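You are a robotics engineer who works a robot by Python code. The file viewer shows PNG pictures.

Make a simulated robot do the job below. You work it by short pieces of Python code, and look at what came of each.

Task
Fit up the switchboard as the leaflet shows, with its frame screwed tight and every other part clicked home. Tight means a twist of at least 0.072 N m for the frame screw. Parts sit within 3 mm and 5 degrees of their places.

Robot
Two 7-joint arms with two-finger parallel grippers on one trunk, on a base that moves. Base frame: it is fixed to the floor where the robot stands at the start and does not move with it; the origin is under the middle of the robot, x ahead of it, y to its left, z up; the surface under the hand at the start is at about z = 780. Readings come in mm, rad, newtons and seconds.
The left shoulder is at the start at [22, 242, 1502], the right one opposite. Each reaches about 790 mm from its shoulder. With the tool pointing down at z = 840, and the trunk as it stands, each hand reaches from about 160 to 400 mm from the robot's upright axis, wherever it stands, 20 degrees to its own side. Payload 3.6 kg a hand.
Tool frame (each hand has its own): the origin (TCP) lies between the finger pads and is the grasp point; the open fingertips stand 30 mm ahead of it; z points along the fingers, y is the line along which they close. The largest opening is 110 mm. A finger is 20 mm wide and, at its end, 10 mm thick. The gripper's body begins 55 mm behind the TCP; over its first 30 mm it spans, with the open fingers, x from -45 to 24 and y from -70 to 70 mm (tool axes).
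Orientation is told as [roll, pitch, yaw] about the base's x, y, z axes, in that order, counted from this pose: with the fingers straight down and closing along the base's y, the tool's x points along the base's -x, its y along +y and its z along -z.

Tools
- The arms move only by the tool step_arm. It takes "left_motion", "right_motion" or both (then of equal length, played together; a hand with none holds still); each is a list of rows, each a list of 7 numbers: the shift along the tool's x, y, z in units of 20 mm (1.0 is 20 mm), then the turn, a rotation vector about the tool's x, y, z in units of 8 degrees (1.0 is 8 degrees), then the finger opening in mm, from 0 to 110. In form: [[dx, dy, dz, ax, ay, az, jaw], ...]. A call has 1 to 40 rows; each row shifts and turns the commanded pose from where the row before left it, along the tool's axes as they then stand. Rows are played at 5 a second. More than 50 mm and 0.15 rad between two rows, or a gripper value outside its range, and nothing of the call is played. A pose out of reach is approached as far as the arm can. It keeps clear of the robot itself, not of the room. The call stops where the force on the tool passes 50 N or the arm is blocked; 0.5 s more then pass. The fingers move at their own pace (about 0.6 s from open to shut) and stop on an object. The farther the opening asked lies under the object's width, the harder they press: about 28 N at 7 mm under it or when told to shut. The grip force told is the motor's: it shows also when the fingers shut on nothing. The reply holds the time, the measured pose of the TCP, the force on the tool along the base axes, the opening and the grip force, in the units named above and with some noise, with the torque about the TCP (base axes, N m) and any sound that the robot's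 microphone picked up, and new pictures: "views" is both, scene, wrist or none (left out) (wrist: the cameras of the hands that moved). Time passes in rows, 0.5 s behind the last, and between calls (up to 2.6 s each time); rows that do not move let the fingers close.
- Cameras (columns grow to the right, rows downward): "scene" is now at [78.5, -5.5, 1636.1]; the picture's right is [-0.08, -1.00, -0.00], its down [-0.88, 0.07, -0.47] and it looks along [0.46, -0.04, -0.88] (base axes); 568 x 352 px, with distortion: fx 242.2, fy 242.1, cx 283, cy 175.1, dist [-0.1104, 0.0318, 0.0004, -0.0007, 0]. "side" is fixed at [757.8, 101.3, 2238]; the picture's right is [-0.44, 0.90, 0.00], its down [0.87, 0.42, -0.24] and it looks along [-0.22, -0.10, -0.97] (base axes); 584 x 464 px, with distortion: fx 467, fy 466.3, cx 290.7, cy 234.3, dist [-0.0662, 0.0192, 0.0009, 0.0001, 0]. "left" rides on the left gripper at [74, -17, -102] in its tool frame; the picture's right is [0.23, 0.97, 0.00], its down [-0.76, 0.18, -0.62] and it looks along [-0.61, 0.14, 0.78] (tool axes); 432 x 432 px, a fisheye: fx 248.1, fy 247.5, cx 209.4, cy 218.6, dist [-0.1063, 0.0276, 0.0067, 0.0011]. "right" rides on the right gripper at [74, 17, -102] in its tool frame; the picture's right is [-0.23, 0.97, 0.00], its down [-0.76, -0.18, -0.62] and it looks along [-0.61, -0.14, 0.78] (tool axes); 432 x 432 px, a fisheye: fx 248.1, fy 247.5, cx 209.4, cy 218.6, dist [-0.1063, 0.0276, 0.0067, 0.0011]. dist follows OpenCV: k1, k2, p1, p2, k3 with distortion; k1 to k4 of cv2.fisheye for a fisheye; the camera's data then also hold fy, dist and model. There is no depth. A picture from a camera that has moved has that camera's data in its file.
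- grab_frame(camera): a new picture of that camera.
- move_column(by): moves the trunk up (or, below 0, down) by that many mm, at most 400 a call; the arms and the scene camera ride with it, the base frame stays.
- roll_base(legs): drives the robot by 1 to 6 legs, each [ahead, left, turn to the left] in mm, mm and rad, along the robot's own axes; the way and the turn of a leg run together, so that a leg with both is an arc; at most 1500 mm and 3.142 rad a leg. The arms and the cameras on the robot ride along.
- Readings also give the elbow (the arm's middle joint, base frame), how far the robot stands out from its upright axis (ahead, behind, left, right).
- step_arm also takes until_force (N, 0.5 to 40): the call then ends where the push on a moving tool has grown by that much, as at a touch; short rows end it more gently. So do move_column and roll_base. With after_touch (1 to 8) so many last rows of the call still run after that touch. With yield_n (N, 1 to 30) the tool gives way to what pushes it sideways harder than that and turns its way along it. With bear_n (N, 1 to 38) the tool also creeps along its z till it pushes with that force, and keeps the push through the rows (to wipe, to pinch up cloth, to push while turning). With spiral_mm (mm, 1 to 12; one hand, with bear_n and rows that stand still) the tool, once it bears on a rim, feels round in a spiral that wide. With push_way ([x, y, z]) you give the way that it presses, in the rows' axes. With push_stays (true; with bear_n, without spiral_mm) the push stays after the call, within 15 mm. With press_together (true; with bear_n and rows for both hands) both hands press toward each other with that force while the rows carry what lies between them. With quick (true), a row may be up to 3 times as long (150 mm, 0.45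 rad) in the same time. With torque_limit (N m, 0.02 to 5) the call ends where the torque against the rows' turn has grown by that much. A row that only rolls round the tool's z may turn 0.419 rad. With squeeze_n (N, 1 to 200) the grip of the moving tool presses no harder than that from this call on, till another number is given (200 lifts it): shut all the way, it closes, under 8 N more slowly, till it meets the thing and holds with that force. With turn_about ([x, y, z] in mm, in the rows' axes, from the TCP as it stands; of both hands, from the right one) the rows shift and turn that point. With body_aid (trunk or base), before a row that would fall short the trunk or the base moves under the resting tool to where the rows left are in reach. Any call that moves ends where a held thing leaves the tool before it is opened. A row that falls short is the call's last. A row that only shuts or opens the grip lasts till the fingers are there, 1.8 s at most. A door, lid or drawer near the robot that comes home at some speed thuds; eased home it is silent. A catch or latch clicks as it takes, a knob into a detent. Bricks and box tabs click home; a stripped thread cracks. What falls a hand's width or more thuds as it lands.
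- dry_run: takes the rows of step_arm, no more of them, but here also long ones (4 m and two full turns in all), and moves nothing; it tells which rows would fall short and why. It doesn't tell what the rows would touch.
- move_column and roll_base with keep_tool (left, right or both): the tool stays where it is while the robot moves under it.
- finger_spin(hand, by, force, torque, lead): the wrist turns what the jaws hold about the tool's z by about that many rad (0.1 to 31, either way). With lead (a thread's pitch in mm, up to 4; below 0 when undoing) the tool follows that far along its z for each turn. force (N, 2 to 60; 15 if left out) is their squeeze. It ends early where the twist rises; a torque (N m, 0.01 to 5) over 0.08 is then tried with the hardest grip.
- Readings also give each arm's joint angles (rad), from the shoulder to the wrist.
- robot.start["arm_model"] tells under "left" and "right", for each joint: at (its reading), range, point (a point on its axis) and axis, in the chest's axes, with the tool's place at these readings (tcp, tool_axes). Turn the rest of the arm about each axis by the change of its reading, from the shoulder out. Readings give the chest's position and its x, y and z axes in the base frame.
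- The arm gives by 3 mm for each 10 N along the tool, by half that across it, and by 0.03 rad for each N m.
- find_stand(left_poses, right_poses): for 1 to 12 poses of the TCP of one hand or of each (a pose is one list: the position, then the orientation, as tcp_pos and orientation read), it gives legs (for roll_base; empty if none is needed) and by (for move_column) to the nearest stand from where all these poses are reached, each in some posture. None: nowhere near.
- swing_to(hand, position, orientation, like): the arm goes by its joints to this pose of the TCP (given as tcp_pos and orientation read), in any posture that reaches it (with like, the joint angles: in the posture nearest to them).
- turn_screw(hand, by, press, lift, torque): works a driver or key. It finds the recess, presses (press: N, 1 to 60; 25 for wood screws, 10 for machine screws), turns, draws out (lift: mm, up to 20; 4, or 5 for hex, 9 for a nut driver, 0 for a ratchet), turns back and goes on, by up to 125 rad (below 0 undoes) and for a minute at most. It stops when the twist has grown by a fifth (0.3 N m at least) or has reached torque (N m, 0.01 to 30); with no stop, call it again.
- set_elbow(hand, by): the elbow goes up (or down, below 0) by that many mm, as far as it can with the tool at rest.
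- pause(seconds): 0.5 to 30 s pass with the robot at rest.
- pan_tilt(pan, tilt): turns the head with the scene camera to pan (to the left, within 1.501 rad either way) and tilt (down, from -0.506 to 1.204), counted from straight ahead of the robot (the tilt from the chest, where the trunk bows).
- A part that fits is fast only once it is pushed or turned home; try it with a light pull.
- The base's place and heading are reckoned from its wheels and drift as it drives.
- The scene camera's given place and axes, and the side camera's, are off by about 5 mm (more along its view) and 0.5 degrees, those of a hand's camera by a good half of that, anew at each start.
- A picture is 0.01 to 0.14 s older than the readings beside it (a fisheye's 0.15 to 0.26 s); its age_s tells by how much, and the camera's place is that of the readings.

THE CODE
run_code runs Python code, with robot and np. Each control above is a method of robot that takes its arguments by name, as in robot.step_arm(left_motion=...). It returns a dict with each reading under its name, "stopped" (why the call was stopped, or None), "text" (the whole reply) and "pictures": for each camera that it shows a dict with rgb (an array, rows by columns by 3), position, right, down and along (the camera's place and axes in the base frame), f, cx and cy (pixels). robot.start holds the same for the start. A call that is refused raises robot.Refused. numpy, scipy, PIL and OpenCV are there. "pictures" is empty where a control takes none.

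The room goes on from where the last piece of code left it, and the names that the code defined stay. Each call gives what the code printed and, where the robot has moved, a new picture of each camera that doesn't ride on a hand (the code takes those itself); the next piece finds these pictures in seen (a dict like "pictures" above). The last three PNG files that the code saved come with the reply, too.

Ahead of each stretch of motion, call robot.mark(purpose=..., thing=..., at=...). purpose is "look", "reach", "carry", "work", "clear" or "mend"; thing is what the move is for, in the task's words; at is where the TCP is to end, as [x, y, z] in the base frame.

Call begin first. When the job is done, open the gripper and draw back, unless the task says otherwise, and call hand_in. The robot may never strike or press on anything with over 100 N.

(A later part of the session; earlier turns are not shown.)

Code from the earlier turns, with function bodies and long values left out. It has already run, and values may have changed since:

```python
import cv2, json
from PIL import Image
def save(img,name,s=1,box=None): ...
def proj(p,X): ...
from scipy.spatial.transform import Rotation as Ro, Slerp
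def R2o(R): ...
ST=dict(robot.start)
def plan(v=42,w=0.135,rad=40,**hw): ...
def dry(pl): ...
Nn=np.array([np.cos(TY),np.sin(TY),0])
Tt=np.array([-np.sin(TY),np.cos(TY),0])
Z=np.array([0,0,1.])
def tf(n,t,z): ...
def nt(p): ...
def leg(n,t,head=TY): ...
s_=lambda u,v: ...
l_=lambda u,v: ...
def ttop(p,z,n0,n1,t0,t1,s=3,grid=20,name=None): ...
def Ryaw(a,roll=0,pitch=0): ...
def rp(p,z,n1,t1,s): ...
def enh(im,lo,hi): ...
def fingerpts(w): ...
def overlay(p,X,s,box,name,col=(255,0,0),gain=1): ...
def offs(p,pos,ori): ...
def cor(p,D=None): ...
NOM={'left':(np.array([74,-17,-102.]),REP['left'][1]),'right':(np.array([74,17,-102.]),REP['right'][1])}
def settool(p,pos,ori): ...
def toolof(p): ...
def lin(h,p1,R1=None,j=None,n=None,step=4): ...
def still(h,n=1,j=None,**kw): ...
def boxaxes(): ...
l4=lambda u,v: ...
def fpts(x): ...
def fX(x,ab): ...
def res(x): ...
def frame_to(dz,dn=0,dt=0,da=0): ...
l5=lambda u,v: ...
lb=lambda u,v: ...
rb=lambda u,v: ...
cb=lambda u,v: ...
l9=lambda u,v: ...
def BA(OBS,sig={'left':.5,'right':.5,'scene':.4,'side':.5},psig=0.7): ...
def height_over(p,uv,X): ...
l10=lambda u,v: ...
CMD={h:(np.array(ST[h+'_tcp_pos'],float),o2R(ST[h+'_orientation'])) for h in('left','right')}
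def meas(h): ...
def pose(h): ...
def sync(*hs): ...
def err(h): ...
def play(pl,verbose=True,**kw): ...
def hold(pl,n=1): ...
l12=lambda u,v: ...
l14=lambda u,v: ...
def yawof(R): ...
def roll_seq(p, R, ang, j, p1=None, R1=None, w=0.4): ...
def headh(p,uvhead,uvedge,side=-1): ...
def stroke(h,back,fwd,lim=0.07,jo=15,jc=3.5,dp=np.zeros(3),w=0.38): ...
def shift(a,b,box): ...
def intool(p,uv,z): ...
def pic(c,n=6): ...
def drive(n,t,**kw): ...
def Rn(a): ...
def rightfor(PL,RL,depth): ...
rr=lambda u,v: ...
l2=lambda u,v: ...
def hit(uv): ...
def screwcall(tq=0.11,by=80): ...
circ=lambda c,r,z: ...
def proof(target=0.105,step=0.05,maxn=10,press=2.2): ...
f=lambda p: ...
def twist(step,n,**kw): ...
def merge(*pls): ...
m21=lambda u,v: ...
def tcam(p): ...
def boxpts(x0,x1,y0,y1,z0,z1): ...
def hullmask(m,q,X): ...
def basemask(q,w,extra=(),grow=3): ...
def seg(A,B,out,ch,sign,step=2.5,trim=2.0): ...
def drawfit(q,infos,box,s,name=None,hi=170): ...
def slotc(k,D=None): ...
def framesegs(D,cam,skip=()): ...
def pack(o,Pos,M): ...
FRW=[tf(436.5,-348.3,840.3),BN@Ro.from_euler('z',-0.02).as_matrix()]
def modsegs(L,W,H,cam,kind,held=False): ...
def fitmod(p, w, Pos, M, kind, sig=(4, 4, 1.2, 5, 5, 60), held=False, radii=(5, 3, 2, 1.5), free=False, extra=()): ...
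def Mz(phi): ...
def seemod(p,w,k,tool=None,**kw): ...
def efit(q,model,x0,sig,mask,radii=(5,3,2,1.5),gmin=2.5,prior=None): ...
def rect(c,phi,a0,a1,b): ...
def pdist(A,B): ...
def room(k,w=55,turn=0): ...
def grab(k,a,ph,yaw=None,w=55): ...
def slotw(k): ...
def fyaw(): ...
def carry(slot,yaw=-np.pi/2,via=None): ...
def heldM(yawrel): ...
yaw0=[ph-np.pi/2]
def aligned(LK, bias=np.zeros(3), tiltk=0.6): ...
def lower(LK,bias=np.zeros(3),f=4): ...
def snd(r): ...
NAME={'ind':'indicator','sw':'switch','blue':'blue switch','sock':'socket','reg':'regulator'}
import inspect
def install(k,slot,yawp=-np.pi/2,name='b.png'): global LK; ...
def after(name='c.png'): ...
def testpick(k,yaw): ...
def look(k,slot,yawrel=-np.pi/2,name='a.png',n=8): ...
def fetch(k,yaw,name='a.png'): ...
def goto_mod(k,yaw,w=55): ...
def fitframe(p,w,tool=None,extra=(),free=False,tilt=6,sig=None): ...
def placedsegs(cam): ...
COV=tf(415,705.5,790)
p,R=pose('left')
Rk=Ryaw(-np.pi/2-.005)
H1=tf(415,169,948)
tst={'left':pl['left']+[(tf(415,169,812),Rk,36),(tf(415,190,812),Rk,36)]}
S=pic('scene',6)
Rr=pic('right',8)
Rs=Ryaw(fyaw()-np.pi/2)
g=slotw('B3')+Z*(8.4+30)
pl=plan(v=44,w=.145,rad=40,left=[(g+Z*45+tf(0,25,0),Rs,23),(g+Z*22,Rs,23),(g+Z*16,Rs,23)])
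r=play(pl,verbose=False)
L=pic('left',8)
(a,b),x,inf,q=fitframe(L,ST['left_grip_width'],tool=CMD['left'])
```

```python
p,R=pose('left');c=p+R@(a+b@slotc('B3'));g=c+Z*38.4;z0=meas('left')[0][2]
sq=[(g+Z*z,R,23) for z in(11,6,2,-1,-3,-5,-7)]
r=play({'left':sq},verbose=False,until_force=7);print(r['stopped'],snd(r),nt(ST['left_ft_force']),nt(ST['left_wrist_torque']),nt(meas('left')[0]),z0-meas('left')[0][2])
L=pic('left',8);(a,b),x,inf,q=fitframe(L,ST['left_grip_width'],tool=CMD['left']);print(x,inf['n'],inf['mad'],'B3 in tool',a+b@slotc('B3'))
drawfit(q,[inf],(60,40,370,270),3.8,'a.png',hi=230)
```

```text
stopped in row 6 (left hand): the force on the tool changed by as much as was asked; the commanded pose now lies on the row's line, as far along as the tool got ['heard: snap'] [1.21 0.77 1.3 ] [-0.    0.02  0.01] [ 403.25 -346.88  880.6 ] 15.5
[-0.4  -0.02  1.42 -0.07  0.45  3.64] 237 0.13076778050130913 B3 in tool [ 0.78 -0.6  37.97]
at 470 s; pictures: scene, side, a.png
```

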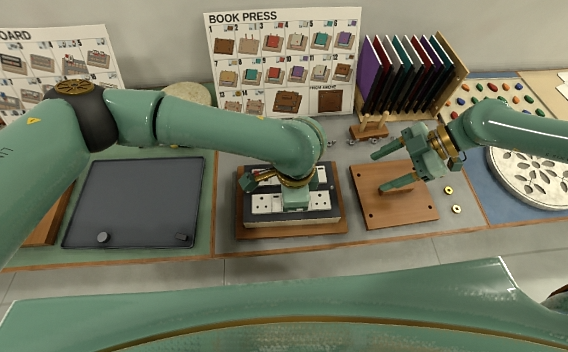

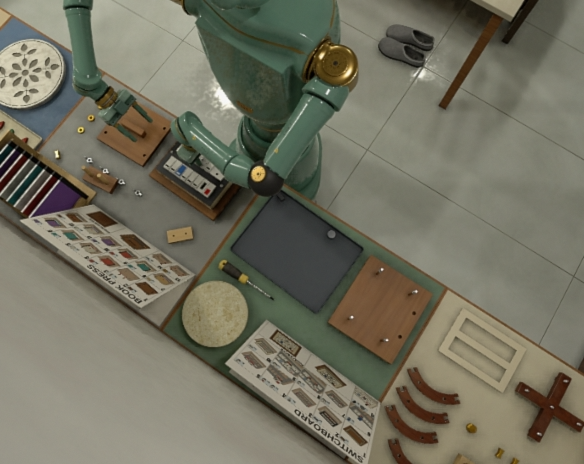

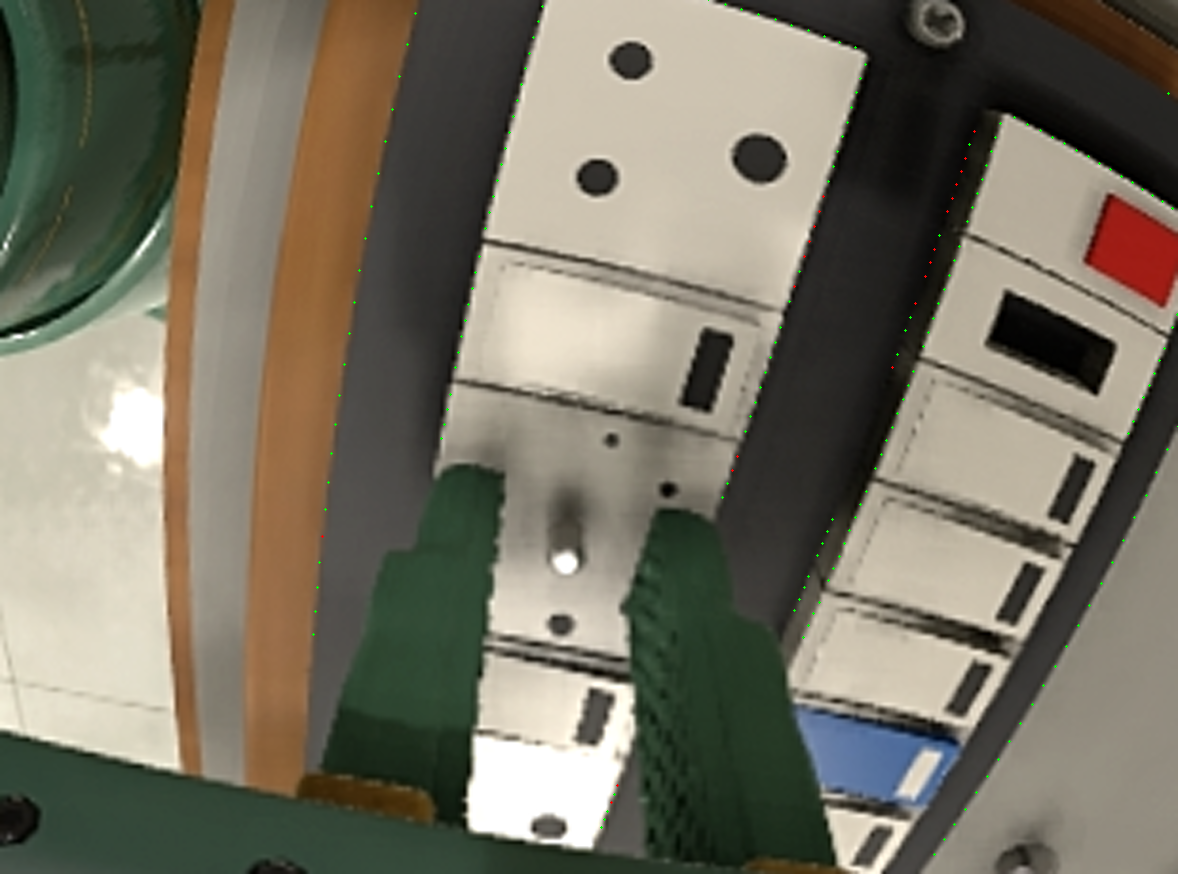

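```python
SHAFTPICS=[L]
p,R=pose('left');Rk=Ryaw(-np.pi/2-.005);H1=tf(415,169,948)
pl=plan(v=44,w=.145,rad=40,left=[(np.array([p[0],p[1],935.]),R,25),(H1,Rk,36)])
robot.mark(purpose='reach',thing='cover plate',at=(COV+Z*25).tolist())
r=play(pl,verbose=False);print(r['stopped'],snd(r),nt(meas('left')[0]),*err('left'));yaw0[0]=-np.pi/2-.005
assert 'pop' not in r['text'] and not r['stopped']
BASE0=nt([*ST['robot x, y, heading'][:2],0])[:2].copy();HEAD0=ST['robot x, y, heading'][2];print(BASE0,HEAD0)
r=drive(BASE0[0],BASE0[1]+530)
L=pic('left',8);CP1=L;save(L['rgb'].astype(np.uint8),'a.png',2.4)
ttop(L,789,320,520,570,850,4,20,'b.png')
print(nt(meas('left')[0]),yawof(meas('left')[1]))
```

```text
None [] [415.73 170.37 948.1 ] [0.73 1.37 0.1 ] [ 2.01  0.99 -3.2 ]
[  67.81 -301.46] -0.141
t 477.1 stopped: None
  left [504.2, 633.7, 947.3] [0.0, 0.001, -1.706] F [-0.3, 1.3, 0.1] T [-0.06, -0.01, 0.02] w 35.9 g 0.0
  right [433.1, -96.6, 915.5] [-0.004, -0.749, 1.443] F [0.7, -0.2, 0.4] T [-0.03, 0.01, -0.01] w 69.7 g 0.0
[99.1, 212.6, -0.125] [ 69.14 224.14   0.  ]
[412.93 696.62 947.3 ] -1.5689999999999995
at 477 s; pictures: scene, side, a.png, b.png
```

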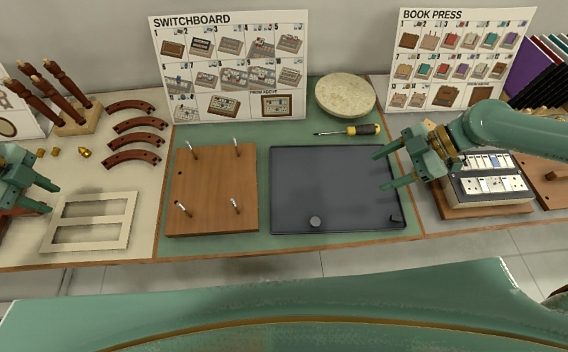

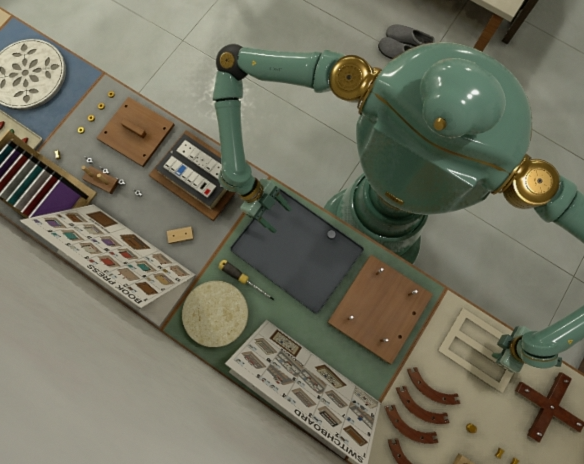

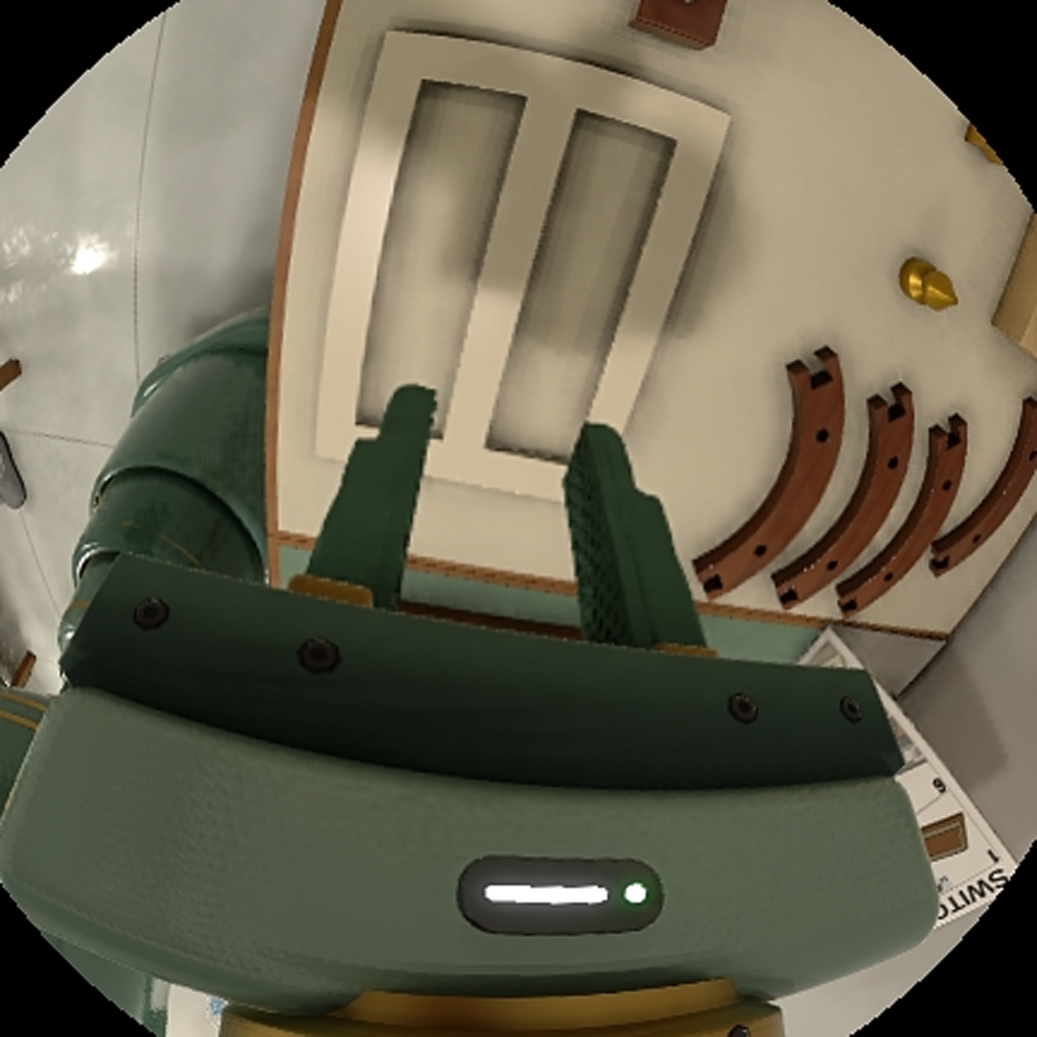

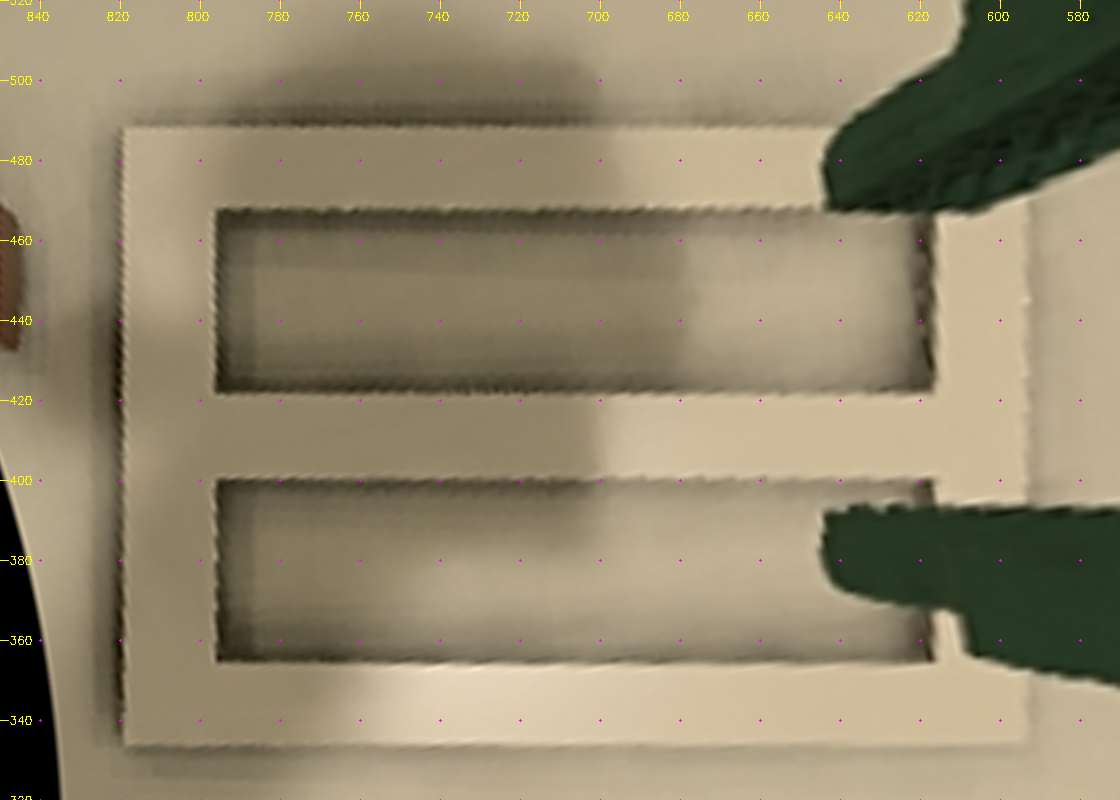

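```python
COV=tf(411.1,705.8,787.5);Rk=Ryaw(-np.pi/2-.003)
robot.mark(purpose='reach',thing='cover plate',at=(COV+Z*25).tolist())
pl=plan(v=36,w=.145,rad=20,left=[(COV+Z*85,Rk,36),(COV+Z*52,Rk,34)]);hold(pl,1);print(dry(pl))
r=play(pl,verbose=False);print(r['stopped'],snd(r),nt(meas('left')[0]),*err('left'));yaw0[0]=-np.pi/2-.003
CP2=pic('left',10);save(CP2['rgb'].astype(np.uint8),'a.png',2.4)
CD=np.array([77.7,113.6,10.75,56.7,90.4])
def coversegs(D):
    HW,HL,v0,v1,wl=D;o=[]
    for s in(1,-1):
        o+=[([s*HW,HL*u,0],[0,1,0],[s,0,0],'L',-1) for u in np.linspace(-.96,.96,50)]
        o+=[([HW*u,s*HL,0],[1,0,0],[0,s,0],'L',-1) for u in np.linspace(-.95,.95,36)]
        o+=[([s*v0,wl*u,0],[0,1,0],[s,0,0],'L',-1) for u in np.linspace(-.96,.96,50)]
        o+=[([s*v1,wl*u,0],[0,1,0],[-s,0,0],'L',-1) for u in np.linspace(-.96,.96,50)]
        for e in(1,-1):o+=[([s*((v0+v1)/2+u*(v1-v0)/2),e*wl,0],[1,0,0],[0,-e,0],'L',-1) for u in np.linspace(-.85,.85,16)]
    return o
def fitcover(p,w,Pos,M,sig=(4,4,3,5,5,20),dsig=None,radii=(6,4,2.5,1.5),D=None,segs=None,gmin=4):
    q=tcam(p);mask=basemask(q,w,grow=3);D=CD if D is None else D;segs=segs or coversegs
    def pm(x):return Pos+M@x[:3],M@Ro.from_rotvec(x[3:6]/1000).as_matrix()
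    A=pack(segs(D),0,np.eye(3))
    def model(x):
        a,b=pm(x)
        if dsig is not None:return pack(segs(x[6:]),a,b)
        return A[0]@b.T+a,A[1]@b.T,A[2]@b.T,A[3],A[4]
    x0=np.zeros(6);sg=list(sig)
    if dsig is not None:x0=np.r_[x0,D];sg+=list(dsig)
    x,inf=efit(q,model,x0,sg,mask,radii,gmin=gmin);return pm(x),x,inf,q
for P in(CP1,CP2):
    P_,R_=P['cmd']
    (a,b),x,inf,q=fitcover(P,35,R_.T@(COV-P_),R_.T@Mz(0),dsig=(1,1,.5,.5,.01))
    print(nt(P_+R_@a),x,inf['n'],inf['mad'],'cam height above',(q['position']-a)@b[:,2])
drawfit(q,[inf],(0,0,432,300),2.7,'b.png',hi=230)
```

```text
every row is in reach
None [] [410.14 705.12 840.4 ] [-0.96 -0.68  0.9 ] [-2.98  3.02 -7.21]
[411.   705.81 787.54] [ -0.1    0.01   0.04   0.89  -2.68   0.17  77.63 113.63  10.68  57.17  90.4 ] 376 0.11740765960563895 cam height above 261.8552949640975
[410.66 703.6  785.34] [ -0.44  -2.2   -2.16   3.73  -5.74   4.16  77.15 113.5   10.65  56.76  90.4 ] 295 0.12130401857363422 cam height above 156.00288333639566
at 478 s; pictures: scene, side, a.png, b.png
```

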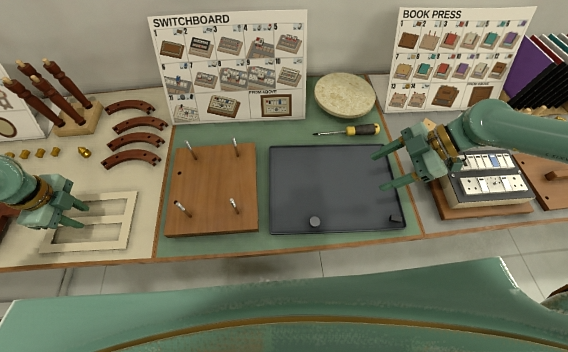

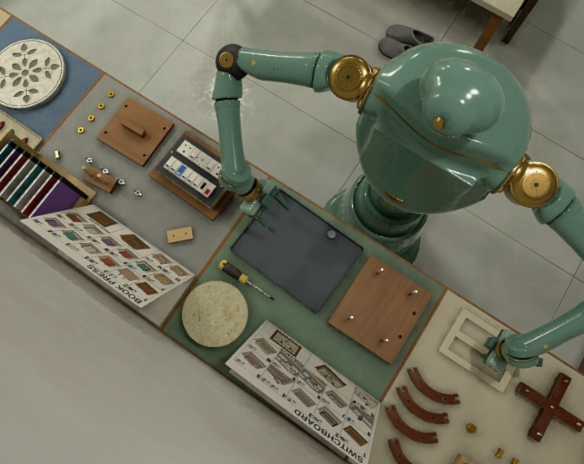

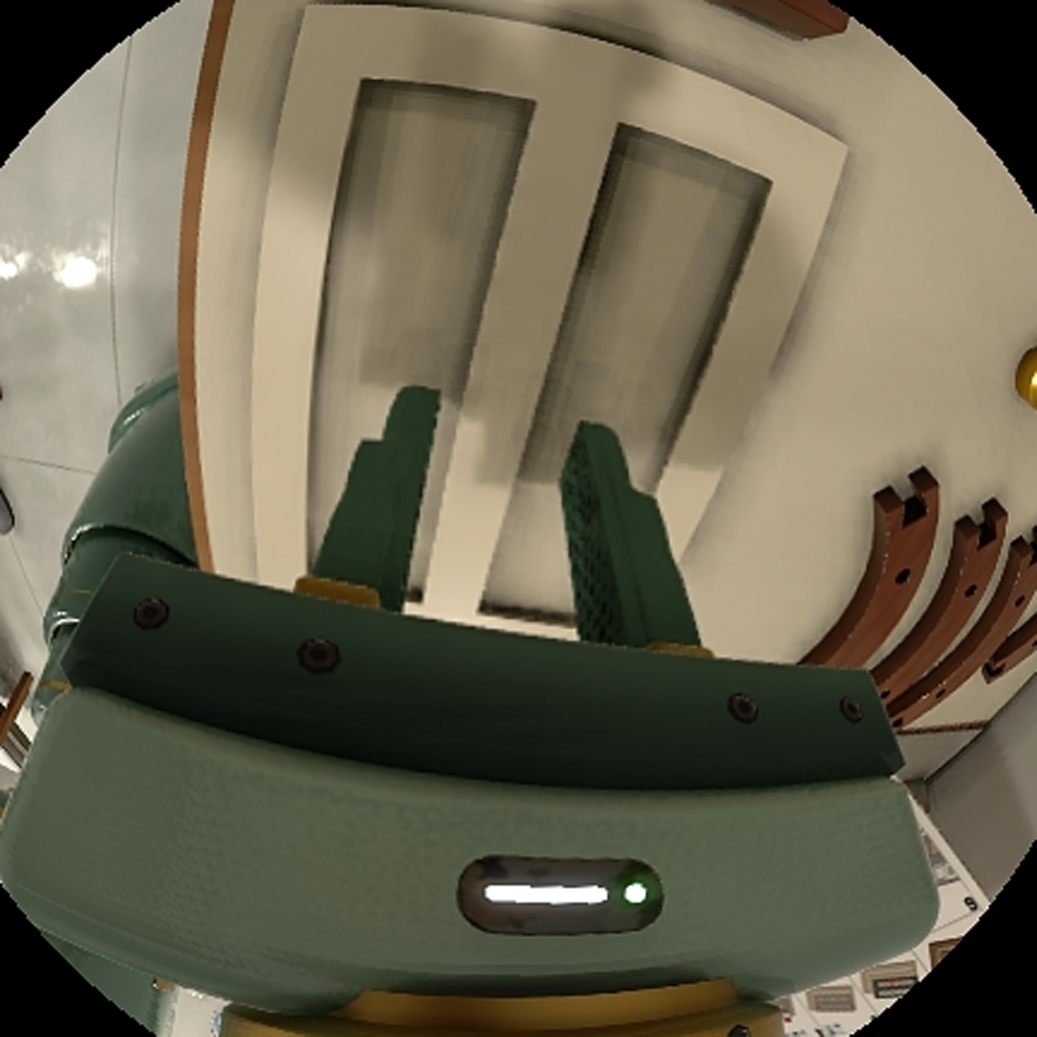

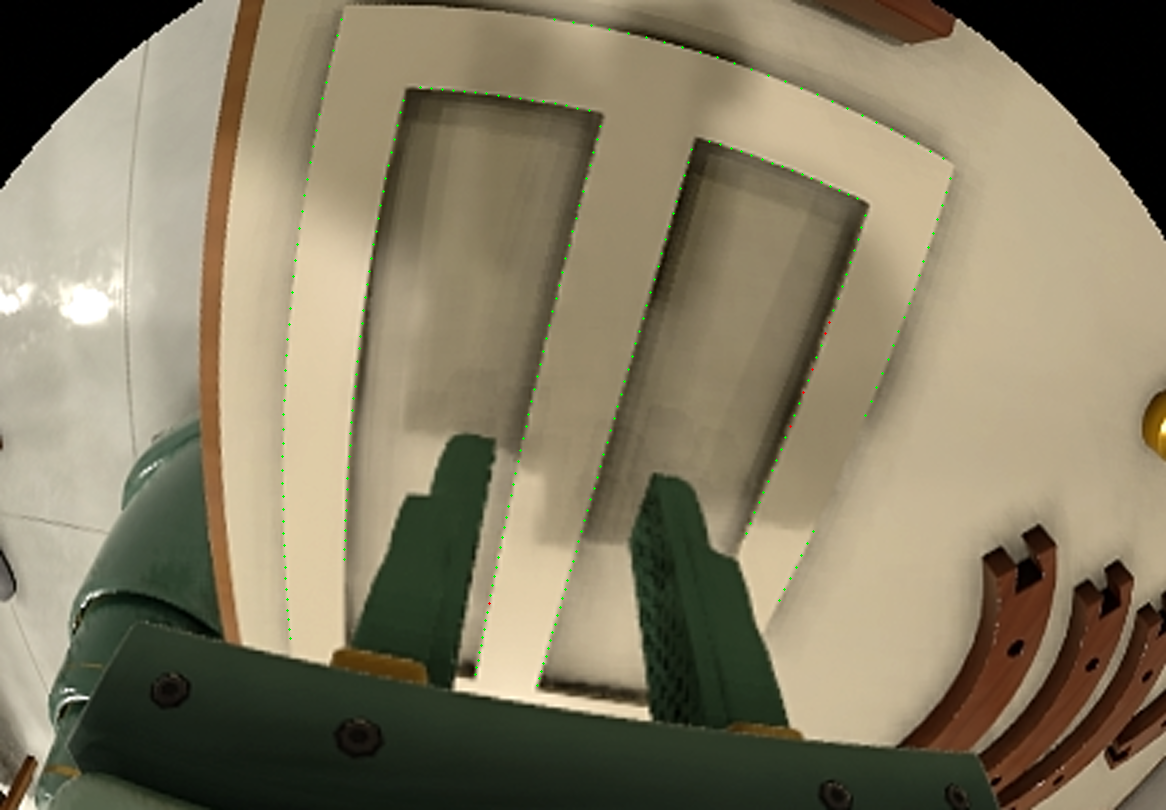

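```python
P=CP2;P_,R_=P['cmd']
CD=np.array([77.5,114.0,10.7,57.05,90.8])
(a,b),x,inf,q=fitcover(P,35,R_.T@(COV-P_),R_.T@Mz(0));print(nt(P_+R_@a),x,inf['n'],inf['mad']);CV=(a,b)
box=(160,232,260,272);s=11;im=cv2.resize(enh(q['rgb'],20,220)[box[1]:box[3],box[0]:box[2]],None,fx=s,fy=s,interpolation=cv2.INTER_CUBIC)
for z,col in[(0,(0,255,0)),(-3,(255,255,0)),(-6,(255,0,0))]:
    for u,v in proj(q,np.array([[xx,-CD[4],z] for xx in(12,20,28,36,-13)])@b.T+a):cv2.circle(im,(int((u-box[0]+.5)*s),int((v-box[1]+.5)*s)),2,col,-1)
Image.fromarray(im).save('a.png')
box=(270,60,345,200);s=7;im=cv2.resize(enh(q['rgb'],20,200)[box[1]:box[3],box[0]:box[2]],None,fx=s,fy=s,interpolation=cv2.INTER_CUBIC)
for z,col in[(0,(0,255,0)),(-3,(255,255,0)),(-6,(255,0,0))]:
    for u,v in proj(q,np.array([[CD[3],yy,z] for yy in(0,20,40,60,80)])@b.T+a):cv2.circle(im,(int((u-box[0]+.5)*s),int((v-box[1]+.5)*s)),2,col,-1)
Image.fromarray(im).save('b.png')
S=pic('scene',16);save(enh(S['rgb'],60,220),'c.png',9,(35,185,145,262))
for nm,uv in[('mat edge near',None)]:pass
```

```text
[410.73 703.28 784.59] [-0.37 -2.52 -2.91  3.7  -5.78  4.17] 295 0.12463413859499571
at 478 s; pictures: a.png, b.png, c.png
```

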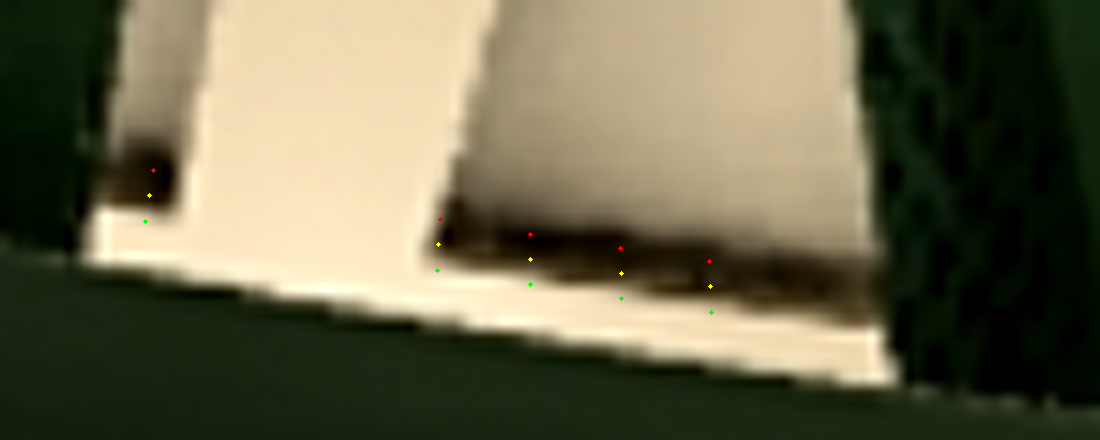

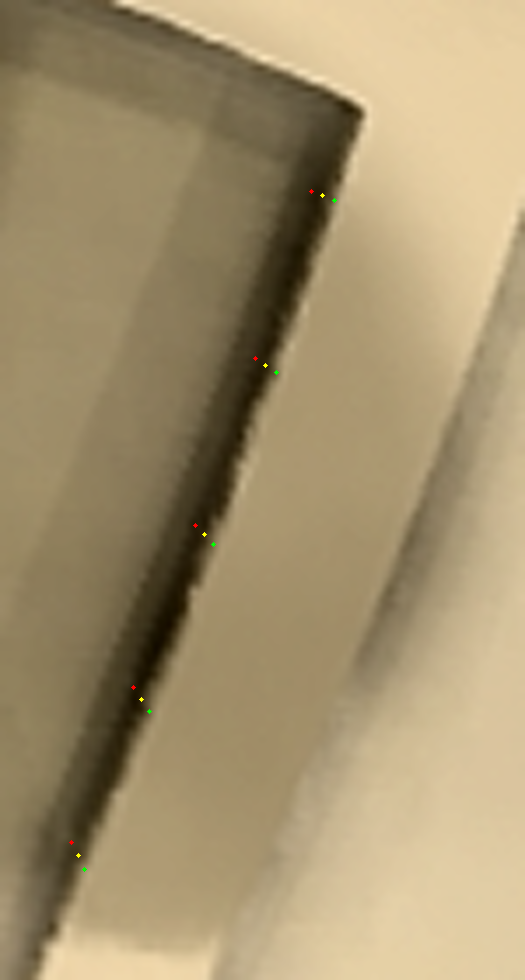

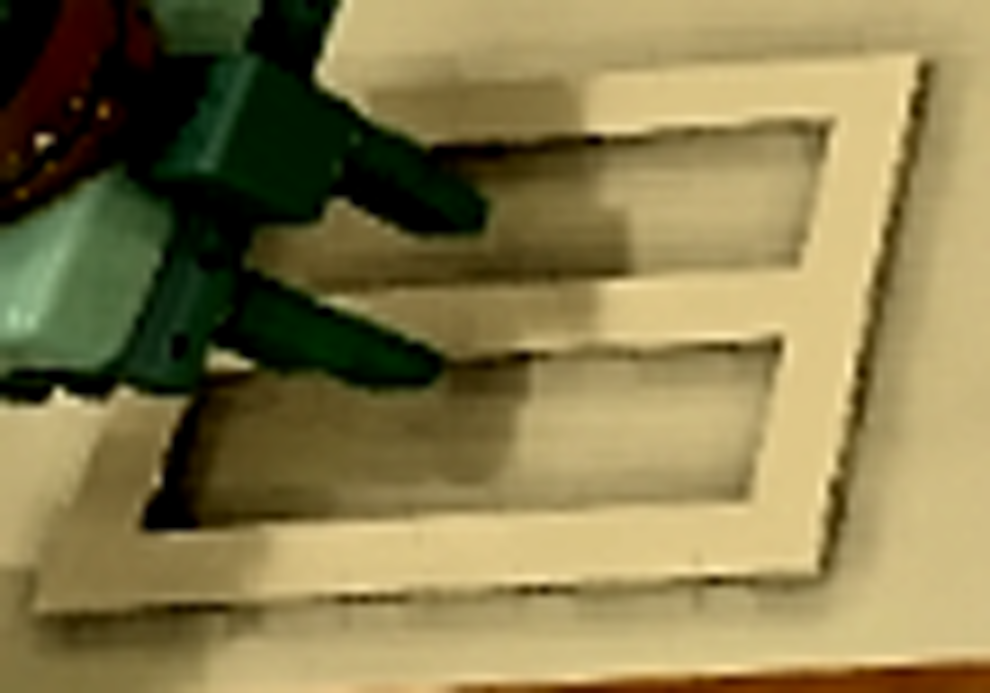

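```python
CD=np.array([77.4,113.5,10.7,57.0,90.25])
(a,b),x,inf,q=fitcover(CP2,35,R_.T@(COV-P_),R_.T@Mz(0));c=P_+R_@a;d=R_@b[:,0];ph=np.arctan2(d@Tt,d@Nn);print(nt(c),ph,x,inf['n'],inf['mad'])
Rg=Ryaw(ph-np.pi/2);g=c+Z*(30-3.2)
robot.mark(purpose='reach',thing='cover plate',at=g.tolist())
sq=[(g+Z*z,Rg,31) for z in(21,15,10,5.5,2,0,0)]
r=play({'left':sq},verbose=False,until_force=3);print(r['stopped'],snd(r),nt(meas('left')[0]),*err('left'),nt(ST['left_ft_force']));yaw0[0]=ph-np.pi/2
CP3=pic('left',10);P_,R_=CMD['left']
(a,b),x,inf,q=fitcover(CP3,31,R_.T@(c-P_),R_.T@Mz(ph),sig=(3,3,2,6,6,10));print('in tool',a,x,inf['n'],inf['mad'])
drawfit(q,[inf],(0,0,432,300),2.7,'b.png',hi=230)
save(enh(CP3['rgb'],0,230),'a.png',8,(150,130,280,230))
```

```text
[410.72 703.76 784.77] 0.004176465875863457 [-0.38 -2.04 -2.73  3.66 -5.71  4.19] 296 0.1300101012164241
None [] [409.83 702.25 812.  ] [-0.89 -1.5   0.43] [-1.    3.   -5.38] [ 0.13 -0.18  0.7 ]
in tool [-0.35 -0.06 23.96] [-0.06 -0.35  2.84  1.51 -6.08 -0.1 ] 267 0.12109344339103069
at 480 s; pictures: scene, side, b.png, a.png
```

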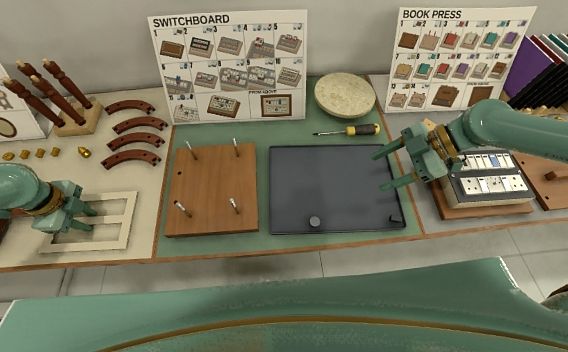

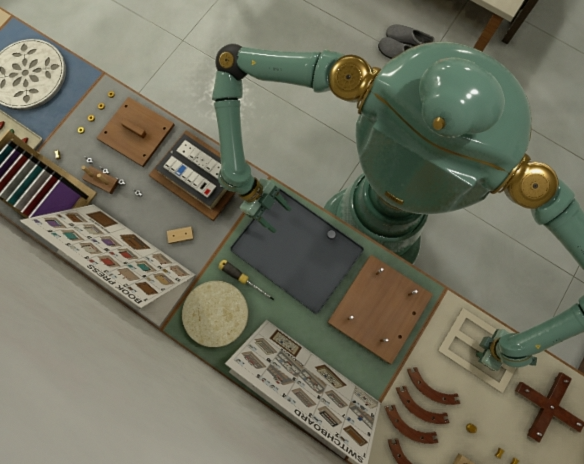

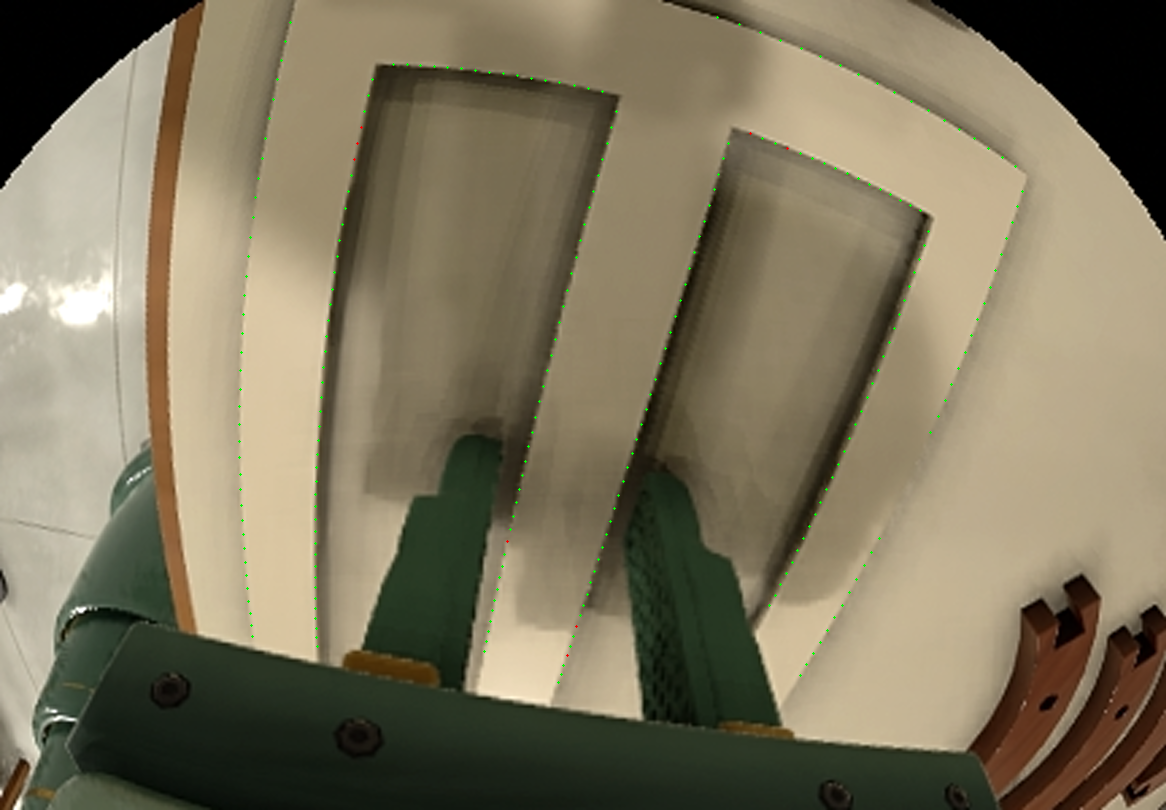

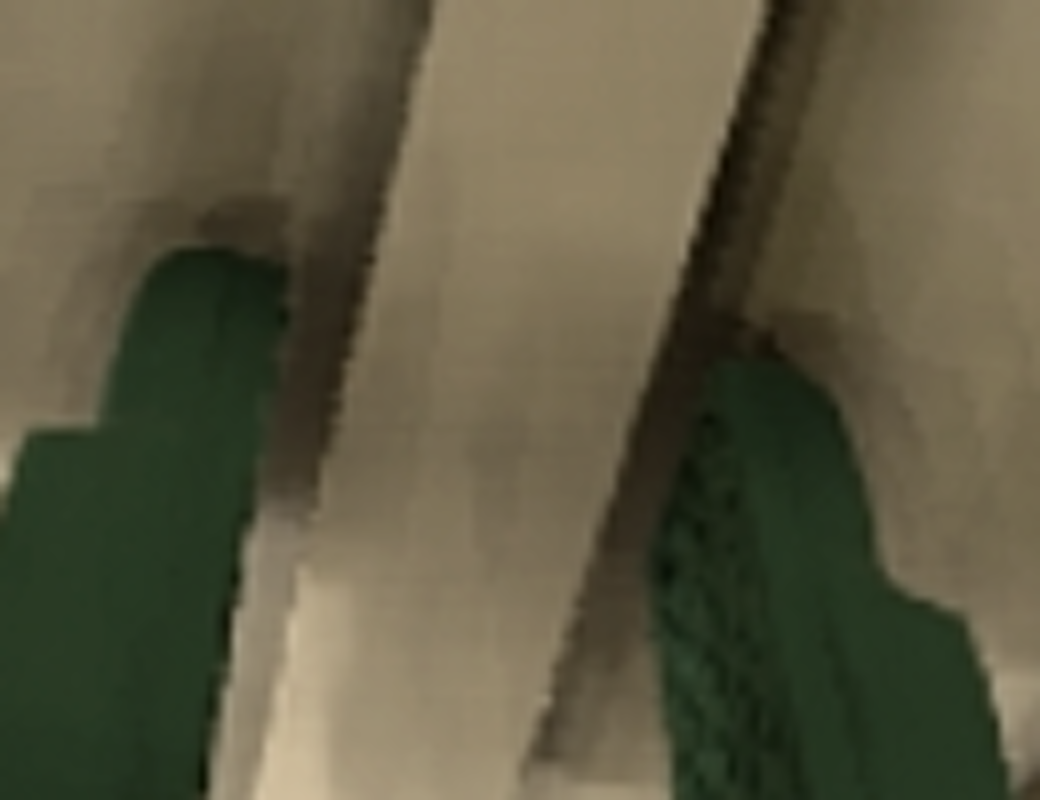

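```python
p,R=pose('left');g=p+Z*2.6+R@[-.3,0,0]
r=play({'left':[(g,R,27),(g,R,27),(g,R,10)]},verbose=False);print('grip',ST['left_grip_width'],ST['left_grip_force'],nt(ST['left_ft_force']),snd(r))
CP4=pic('left',8)
(a,b),x,inf,q=fitcover(CP4,ST['left_grip_width'],np.array([0,0,26.6]),heldM(-np.pi/2),sig=(2,3,2,8,8,10));print('in tool',a,x,inf['n'],inf['mad'])
assert 18<ST['left_grip_width']<23 and 25.3<a[2]<27.6
robot.mark(purpose='carry',thing='cover plate',at=(FRW[0]+Z*40).tolist())
H2=tf(415,690,948)
pl=plan(v=26,w=.145,rad=30,left=[(g+Z*60,R,10),(H2,R,10)]);pl['left']=[(g+Z*2,R,10)]+pl['left'];hold(pl,1);print(dry(pl))
r=play(pl,verbose=False);print(r['stopped'],snd(r),nt(meas('left')[0]),*err('left'),nt(ST['left_ft_force']),nt(ST['left_wrist_torque']),ST['left_grip_width'])
CP5=pic('left',8)
(a,b),x,inf,q=fitcover(CP5,ST['left_grip_width'],np.array([0,0,26.6]),heldM(-np.pi/2),sig=(2,3,2,20,20,10));print('in tool',a,x,inf['n'],inf['mad'])
drawfit(q,[inf],(0,0,432,300),2.7,'b.png',hi=230)
S=pic('scene',16);save(S['rgb'].astype(np.uint8),'c.png',7,(0,140,140,262))
```

```text
grip 20.9 28.2 [ 0.41  0.66 -0.3 ] []
in tool [-0.19 -0.3  26.34] [-0.3  -0.19  0.26  1.87 -5.62 -0.97] 241 0.12149040823977057
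every row is in reach
None [] [413.74 689.26 948.9 ] [-1.26 -0.74  0.9 ] [-1.    3.   -5.38] [-0.36 -0.35 -1.3 ] [ 0.   -0.01  0.04] 20.9
in tool [-0.35 -0.45 26.01] [-0.45 -0.35  0.59  0.12 -8.11 -0.41] 194 0.137287521132669
at 483 s; pictures: scene, side, b.png, c.png
```

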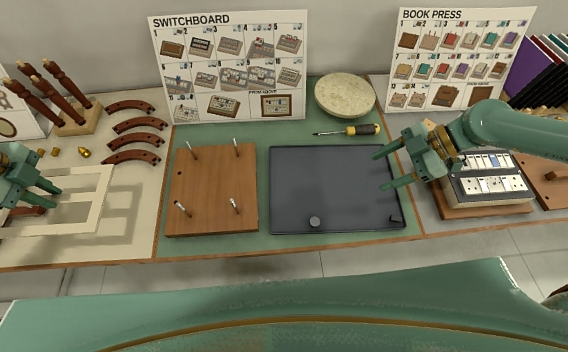

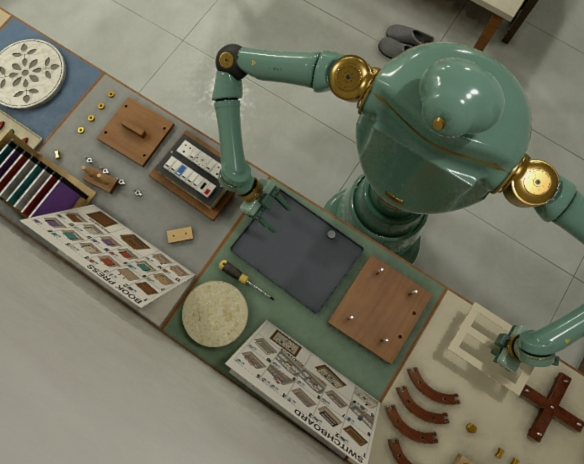

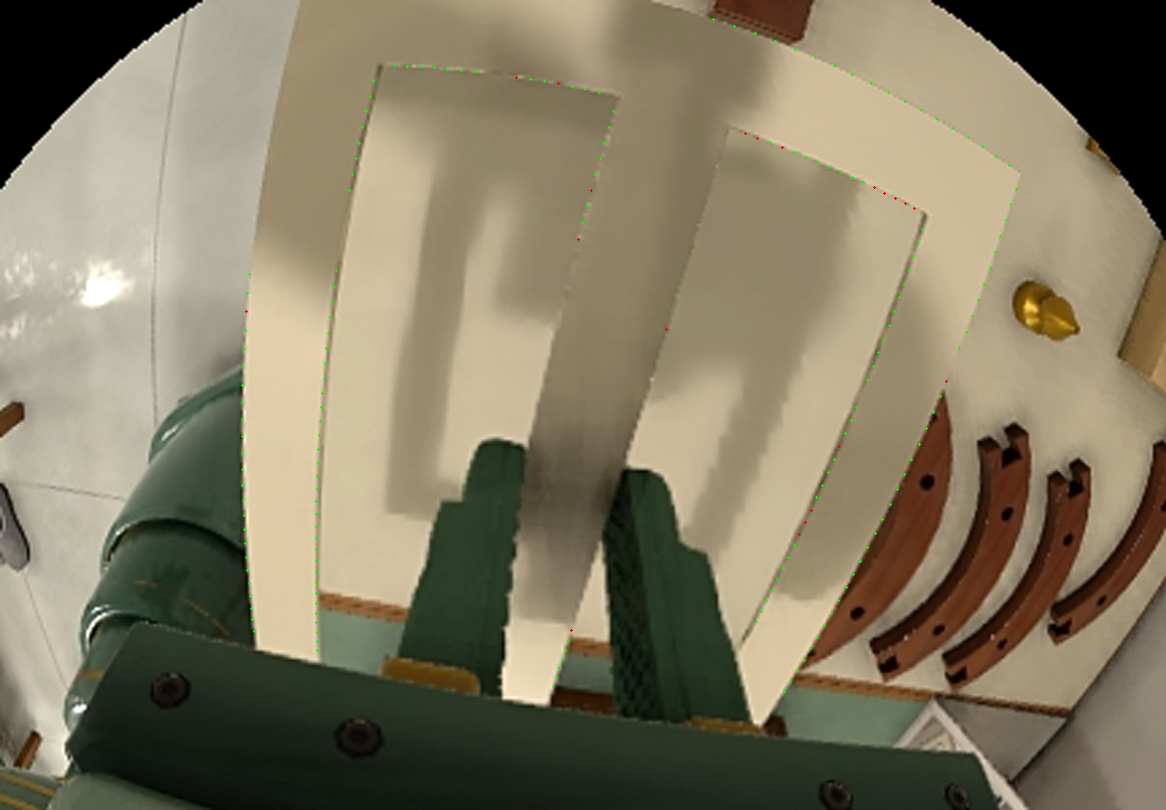

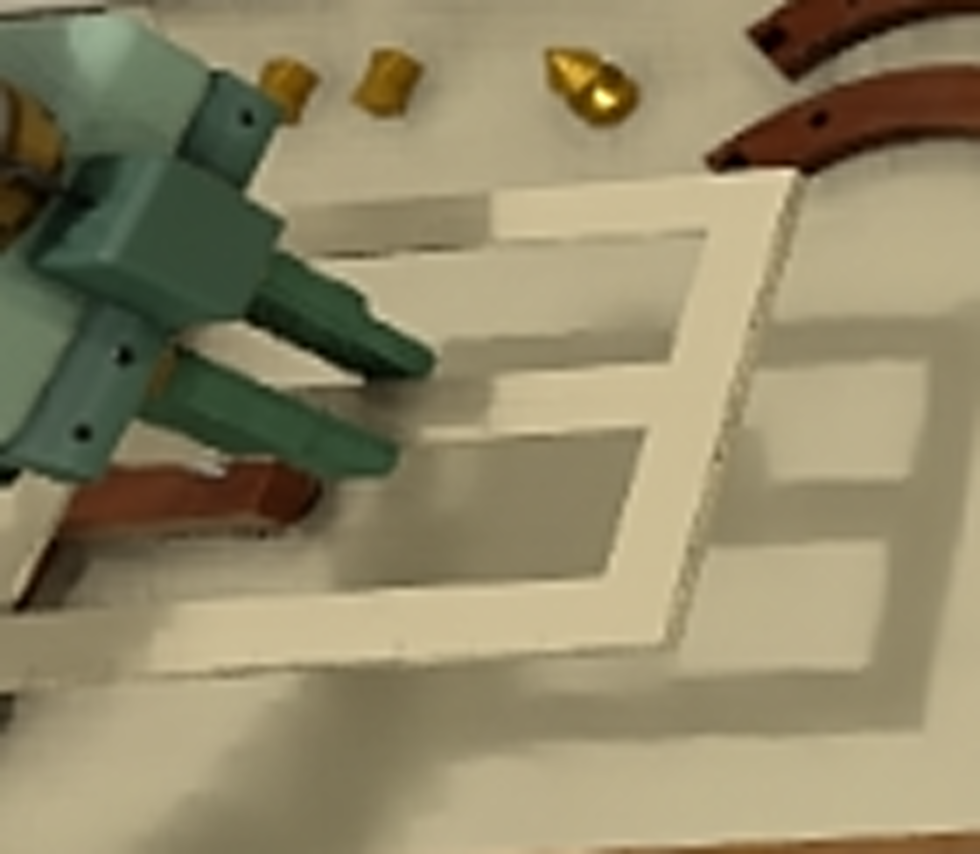

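```python
robot.mark(purpose='carry',thing='cover plate',at=(FRW[0]+Z*40).tolist())
r=drive(BASE0[0],BASE0[1]);print(snd(r))
CP6=pic('left',8)
(a,b),x,inf,q=fitcover(CP6,ST['left_grip_width'],np.array([0,0,26.6]),heldM(-np.pi/2),sig=(2,3,2,20,20,10));print('in tool',a,x,inf['n'],inf['mad'])
drawfit(q,[inf],(0,0,432,300),2.7,'b.png',hi=230)
S=pic('scene',8);im=ttop(S,841.2,340,540,-480,-210,4,20)
for X in(boxpts(-74.6,74.6,-110.9,110.9,0,0)@FRW[1].T+FRW[0]):
    n_,t_,_=nt(X);cv2.circle(im,(int((-210-t_)*4),int((540-n_)*4)),3,(0,255,0),-1)
Image.fromarray(im).save('a.png');print(nt(meas('left')[0]),nt(meas('right')[0]))
```

```text
t 486.8 stopped: None
  left [437.7, 106.7, 948.2] [-0.002, -0.001, -1.715] F [-0.5, -0.3, -1.2] T [0.02, 0.0, 0.0] w 20.9 g 28.2
  right [359.9, -617.0, 913.4] [-0.003, -0.752, 1.435] F [1.1, -0.2, -0.6] T [0.06, 0.02, -0.01] w 69.7 g 0.1
[26.6, -304.6, -0.132] [  67.95 -298.11    0.  ]
[]
in tool [-0.05 -0.37 26.21] [-0.37 -0.05  0.39  0.66 -7.65 -2.06] 250 0.11341426533796169
[419.03 165.48 948.2 ] [ 440.79 -562.07  913.4 ]
at 487 s; pictures: scene, side, b.png, a.png
```

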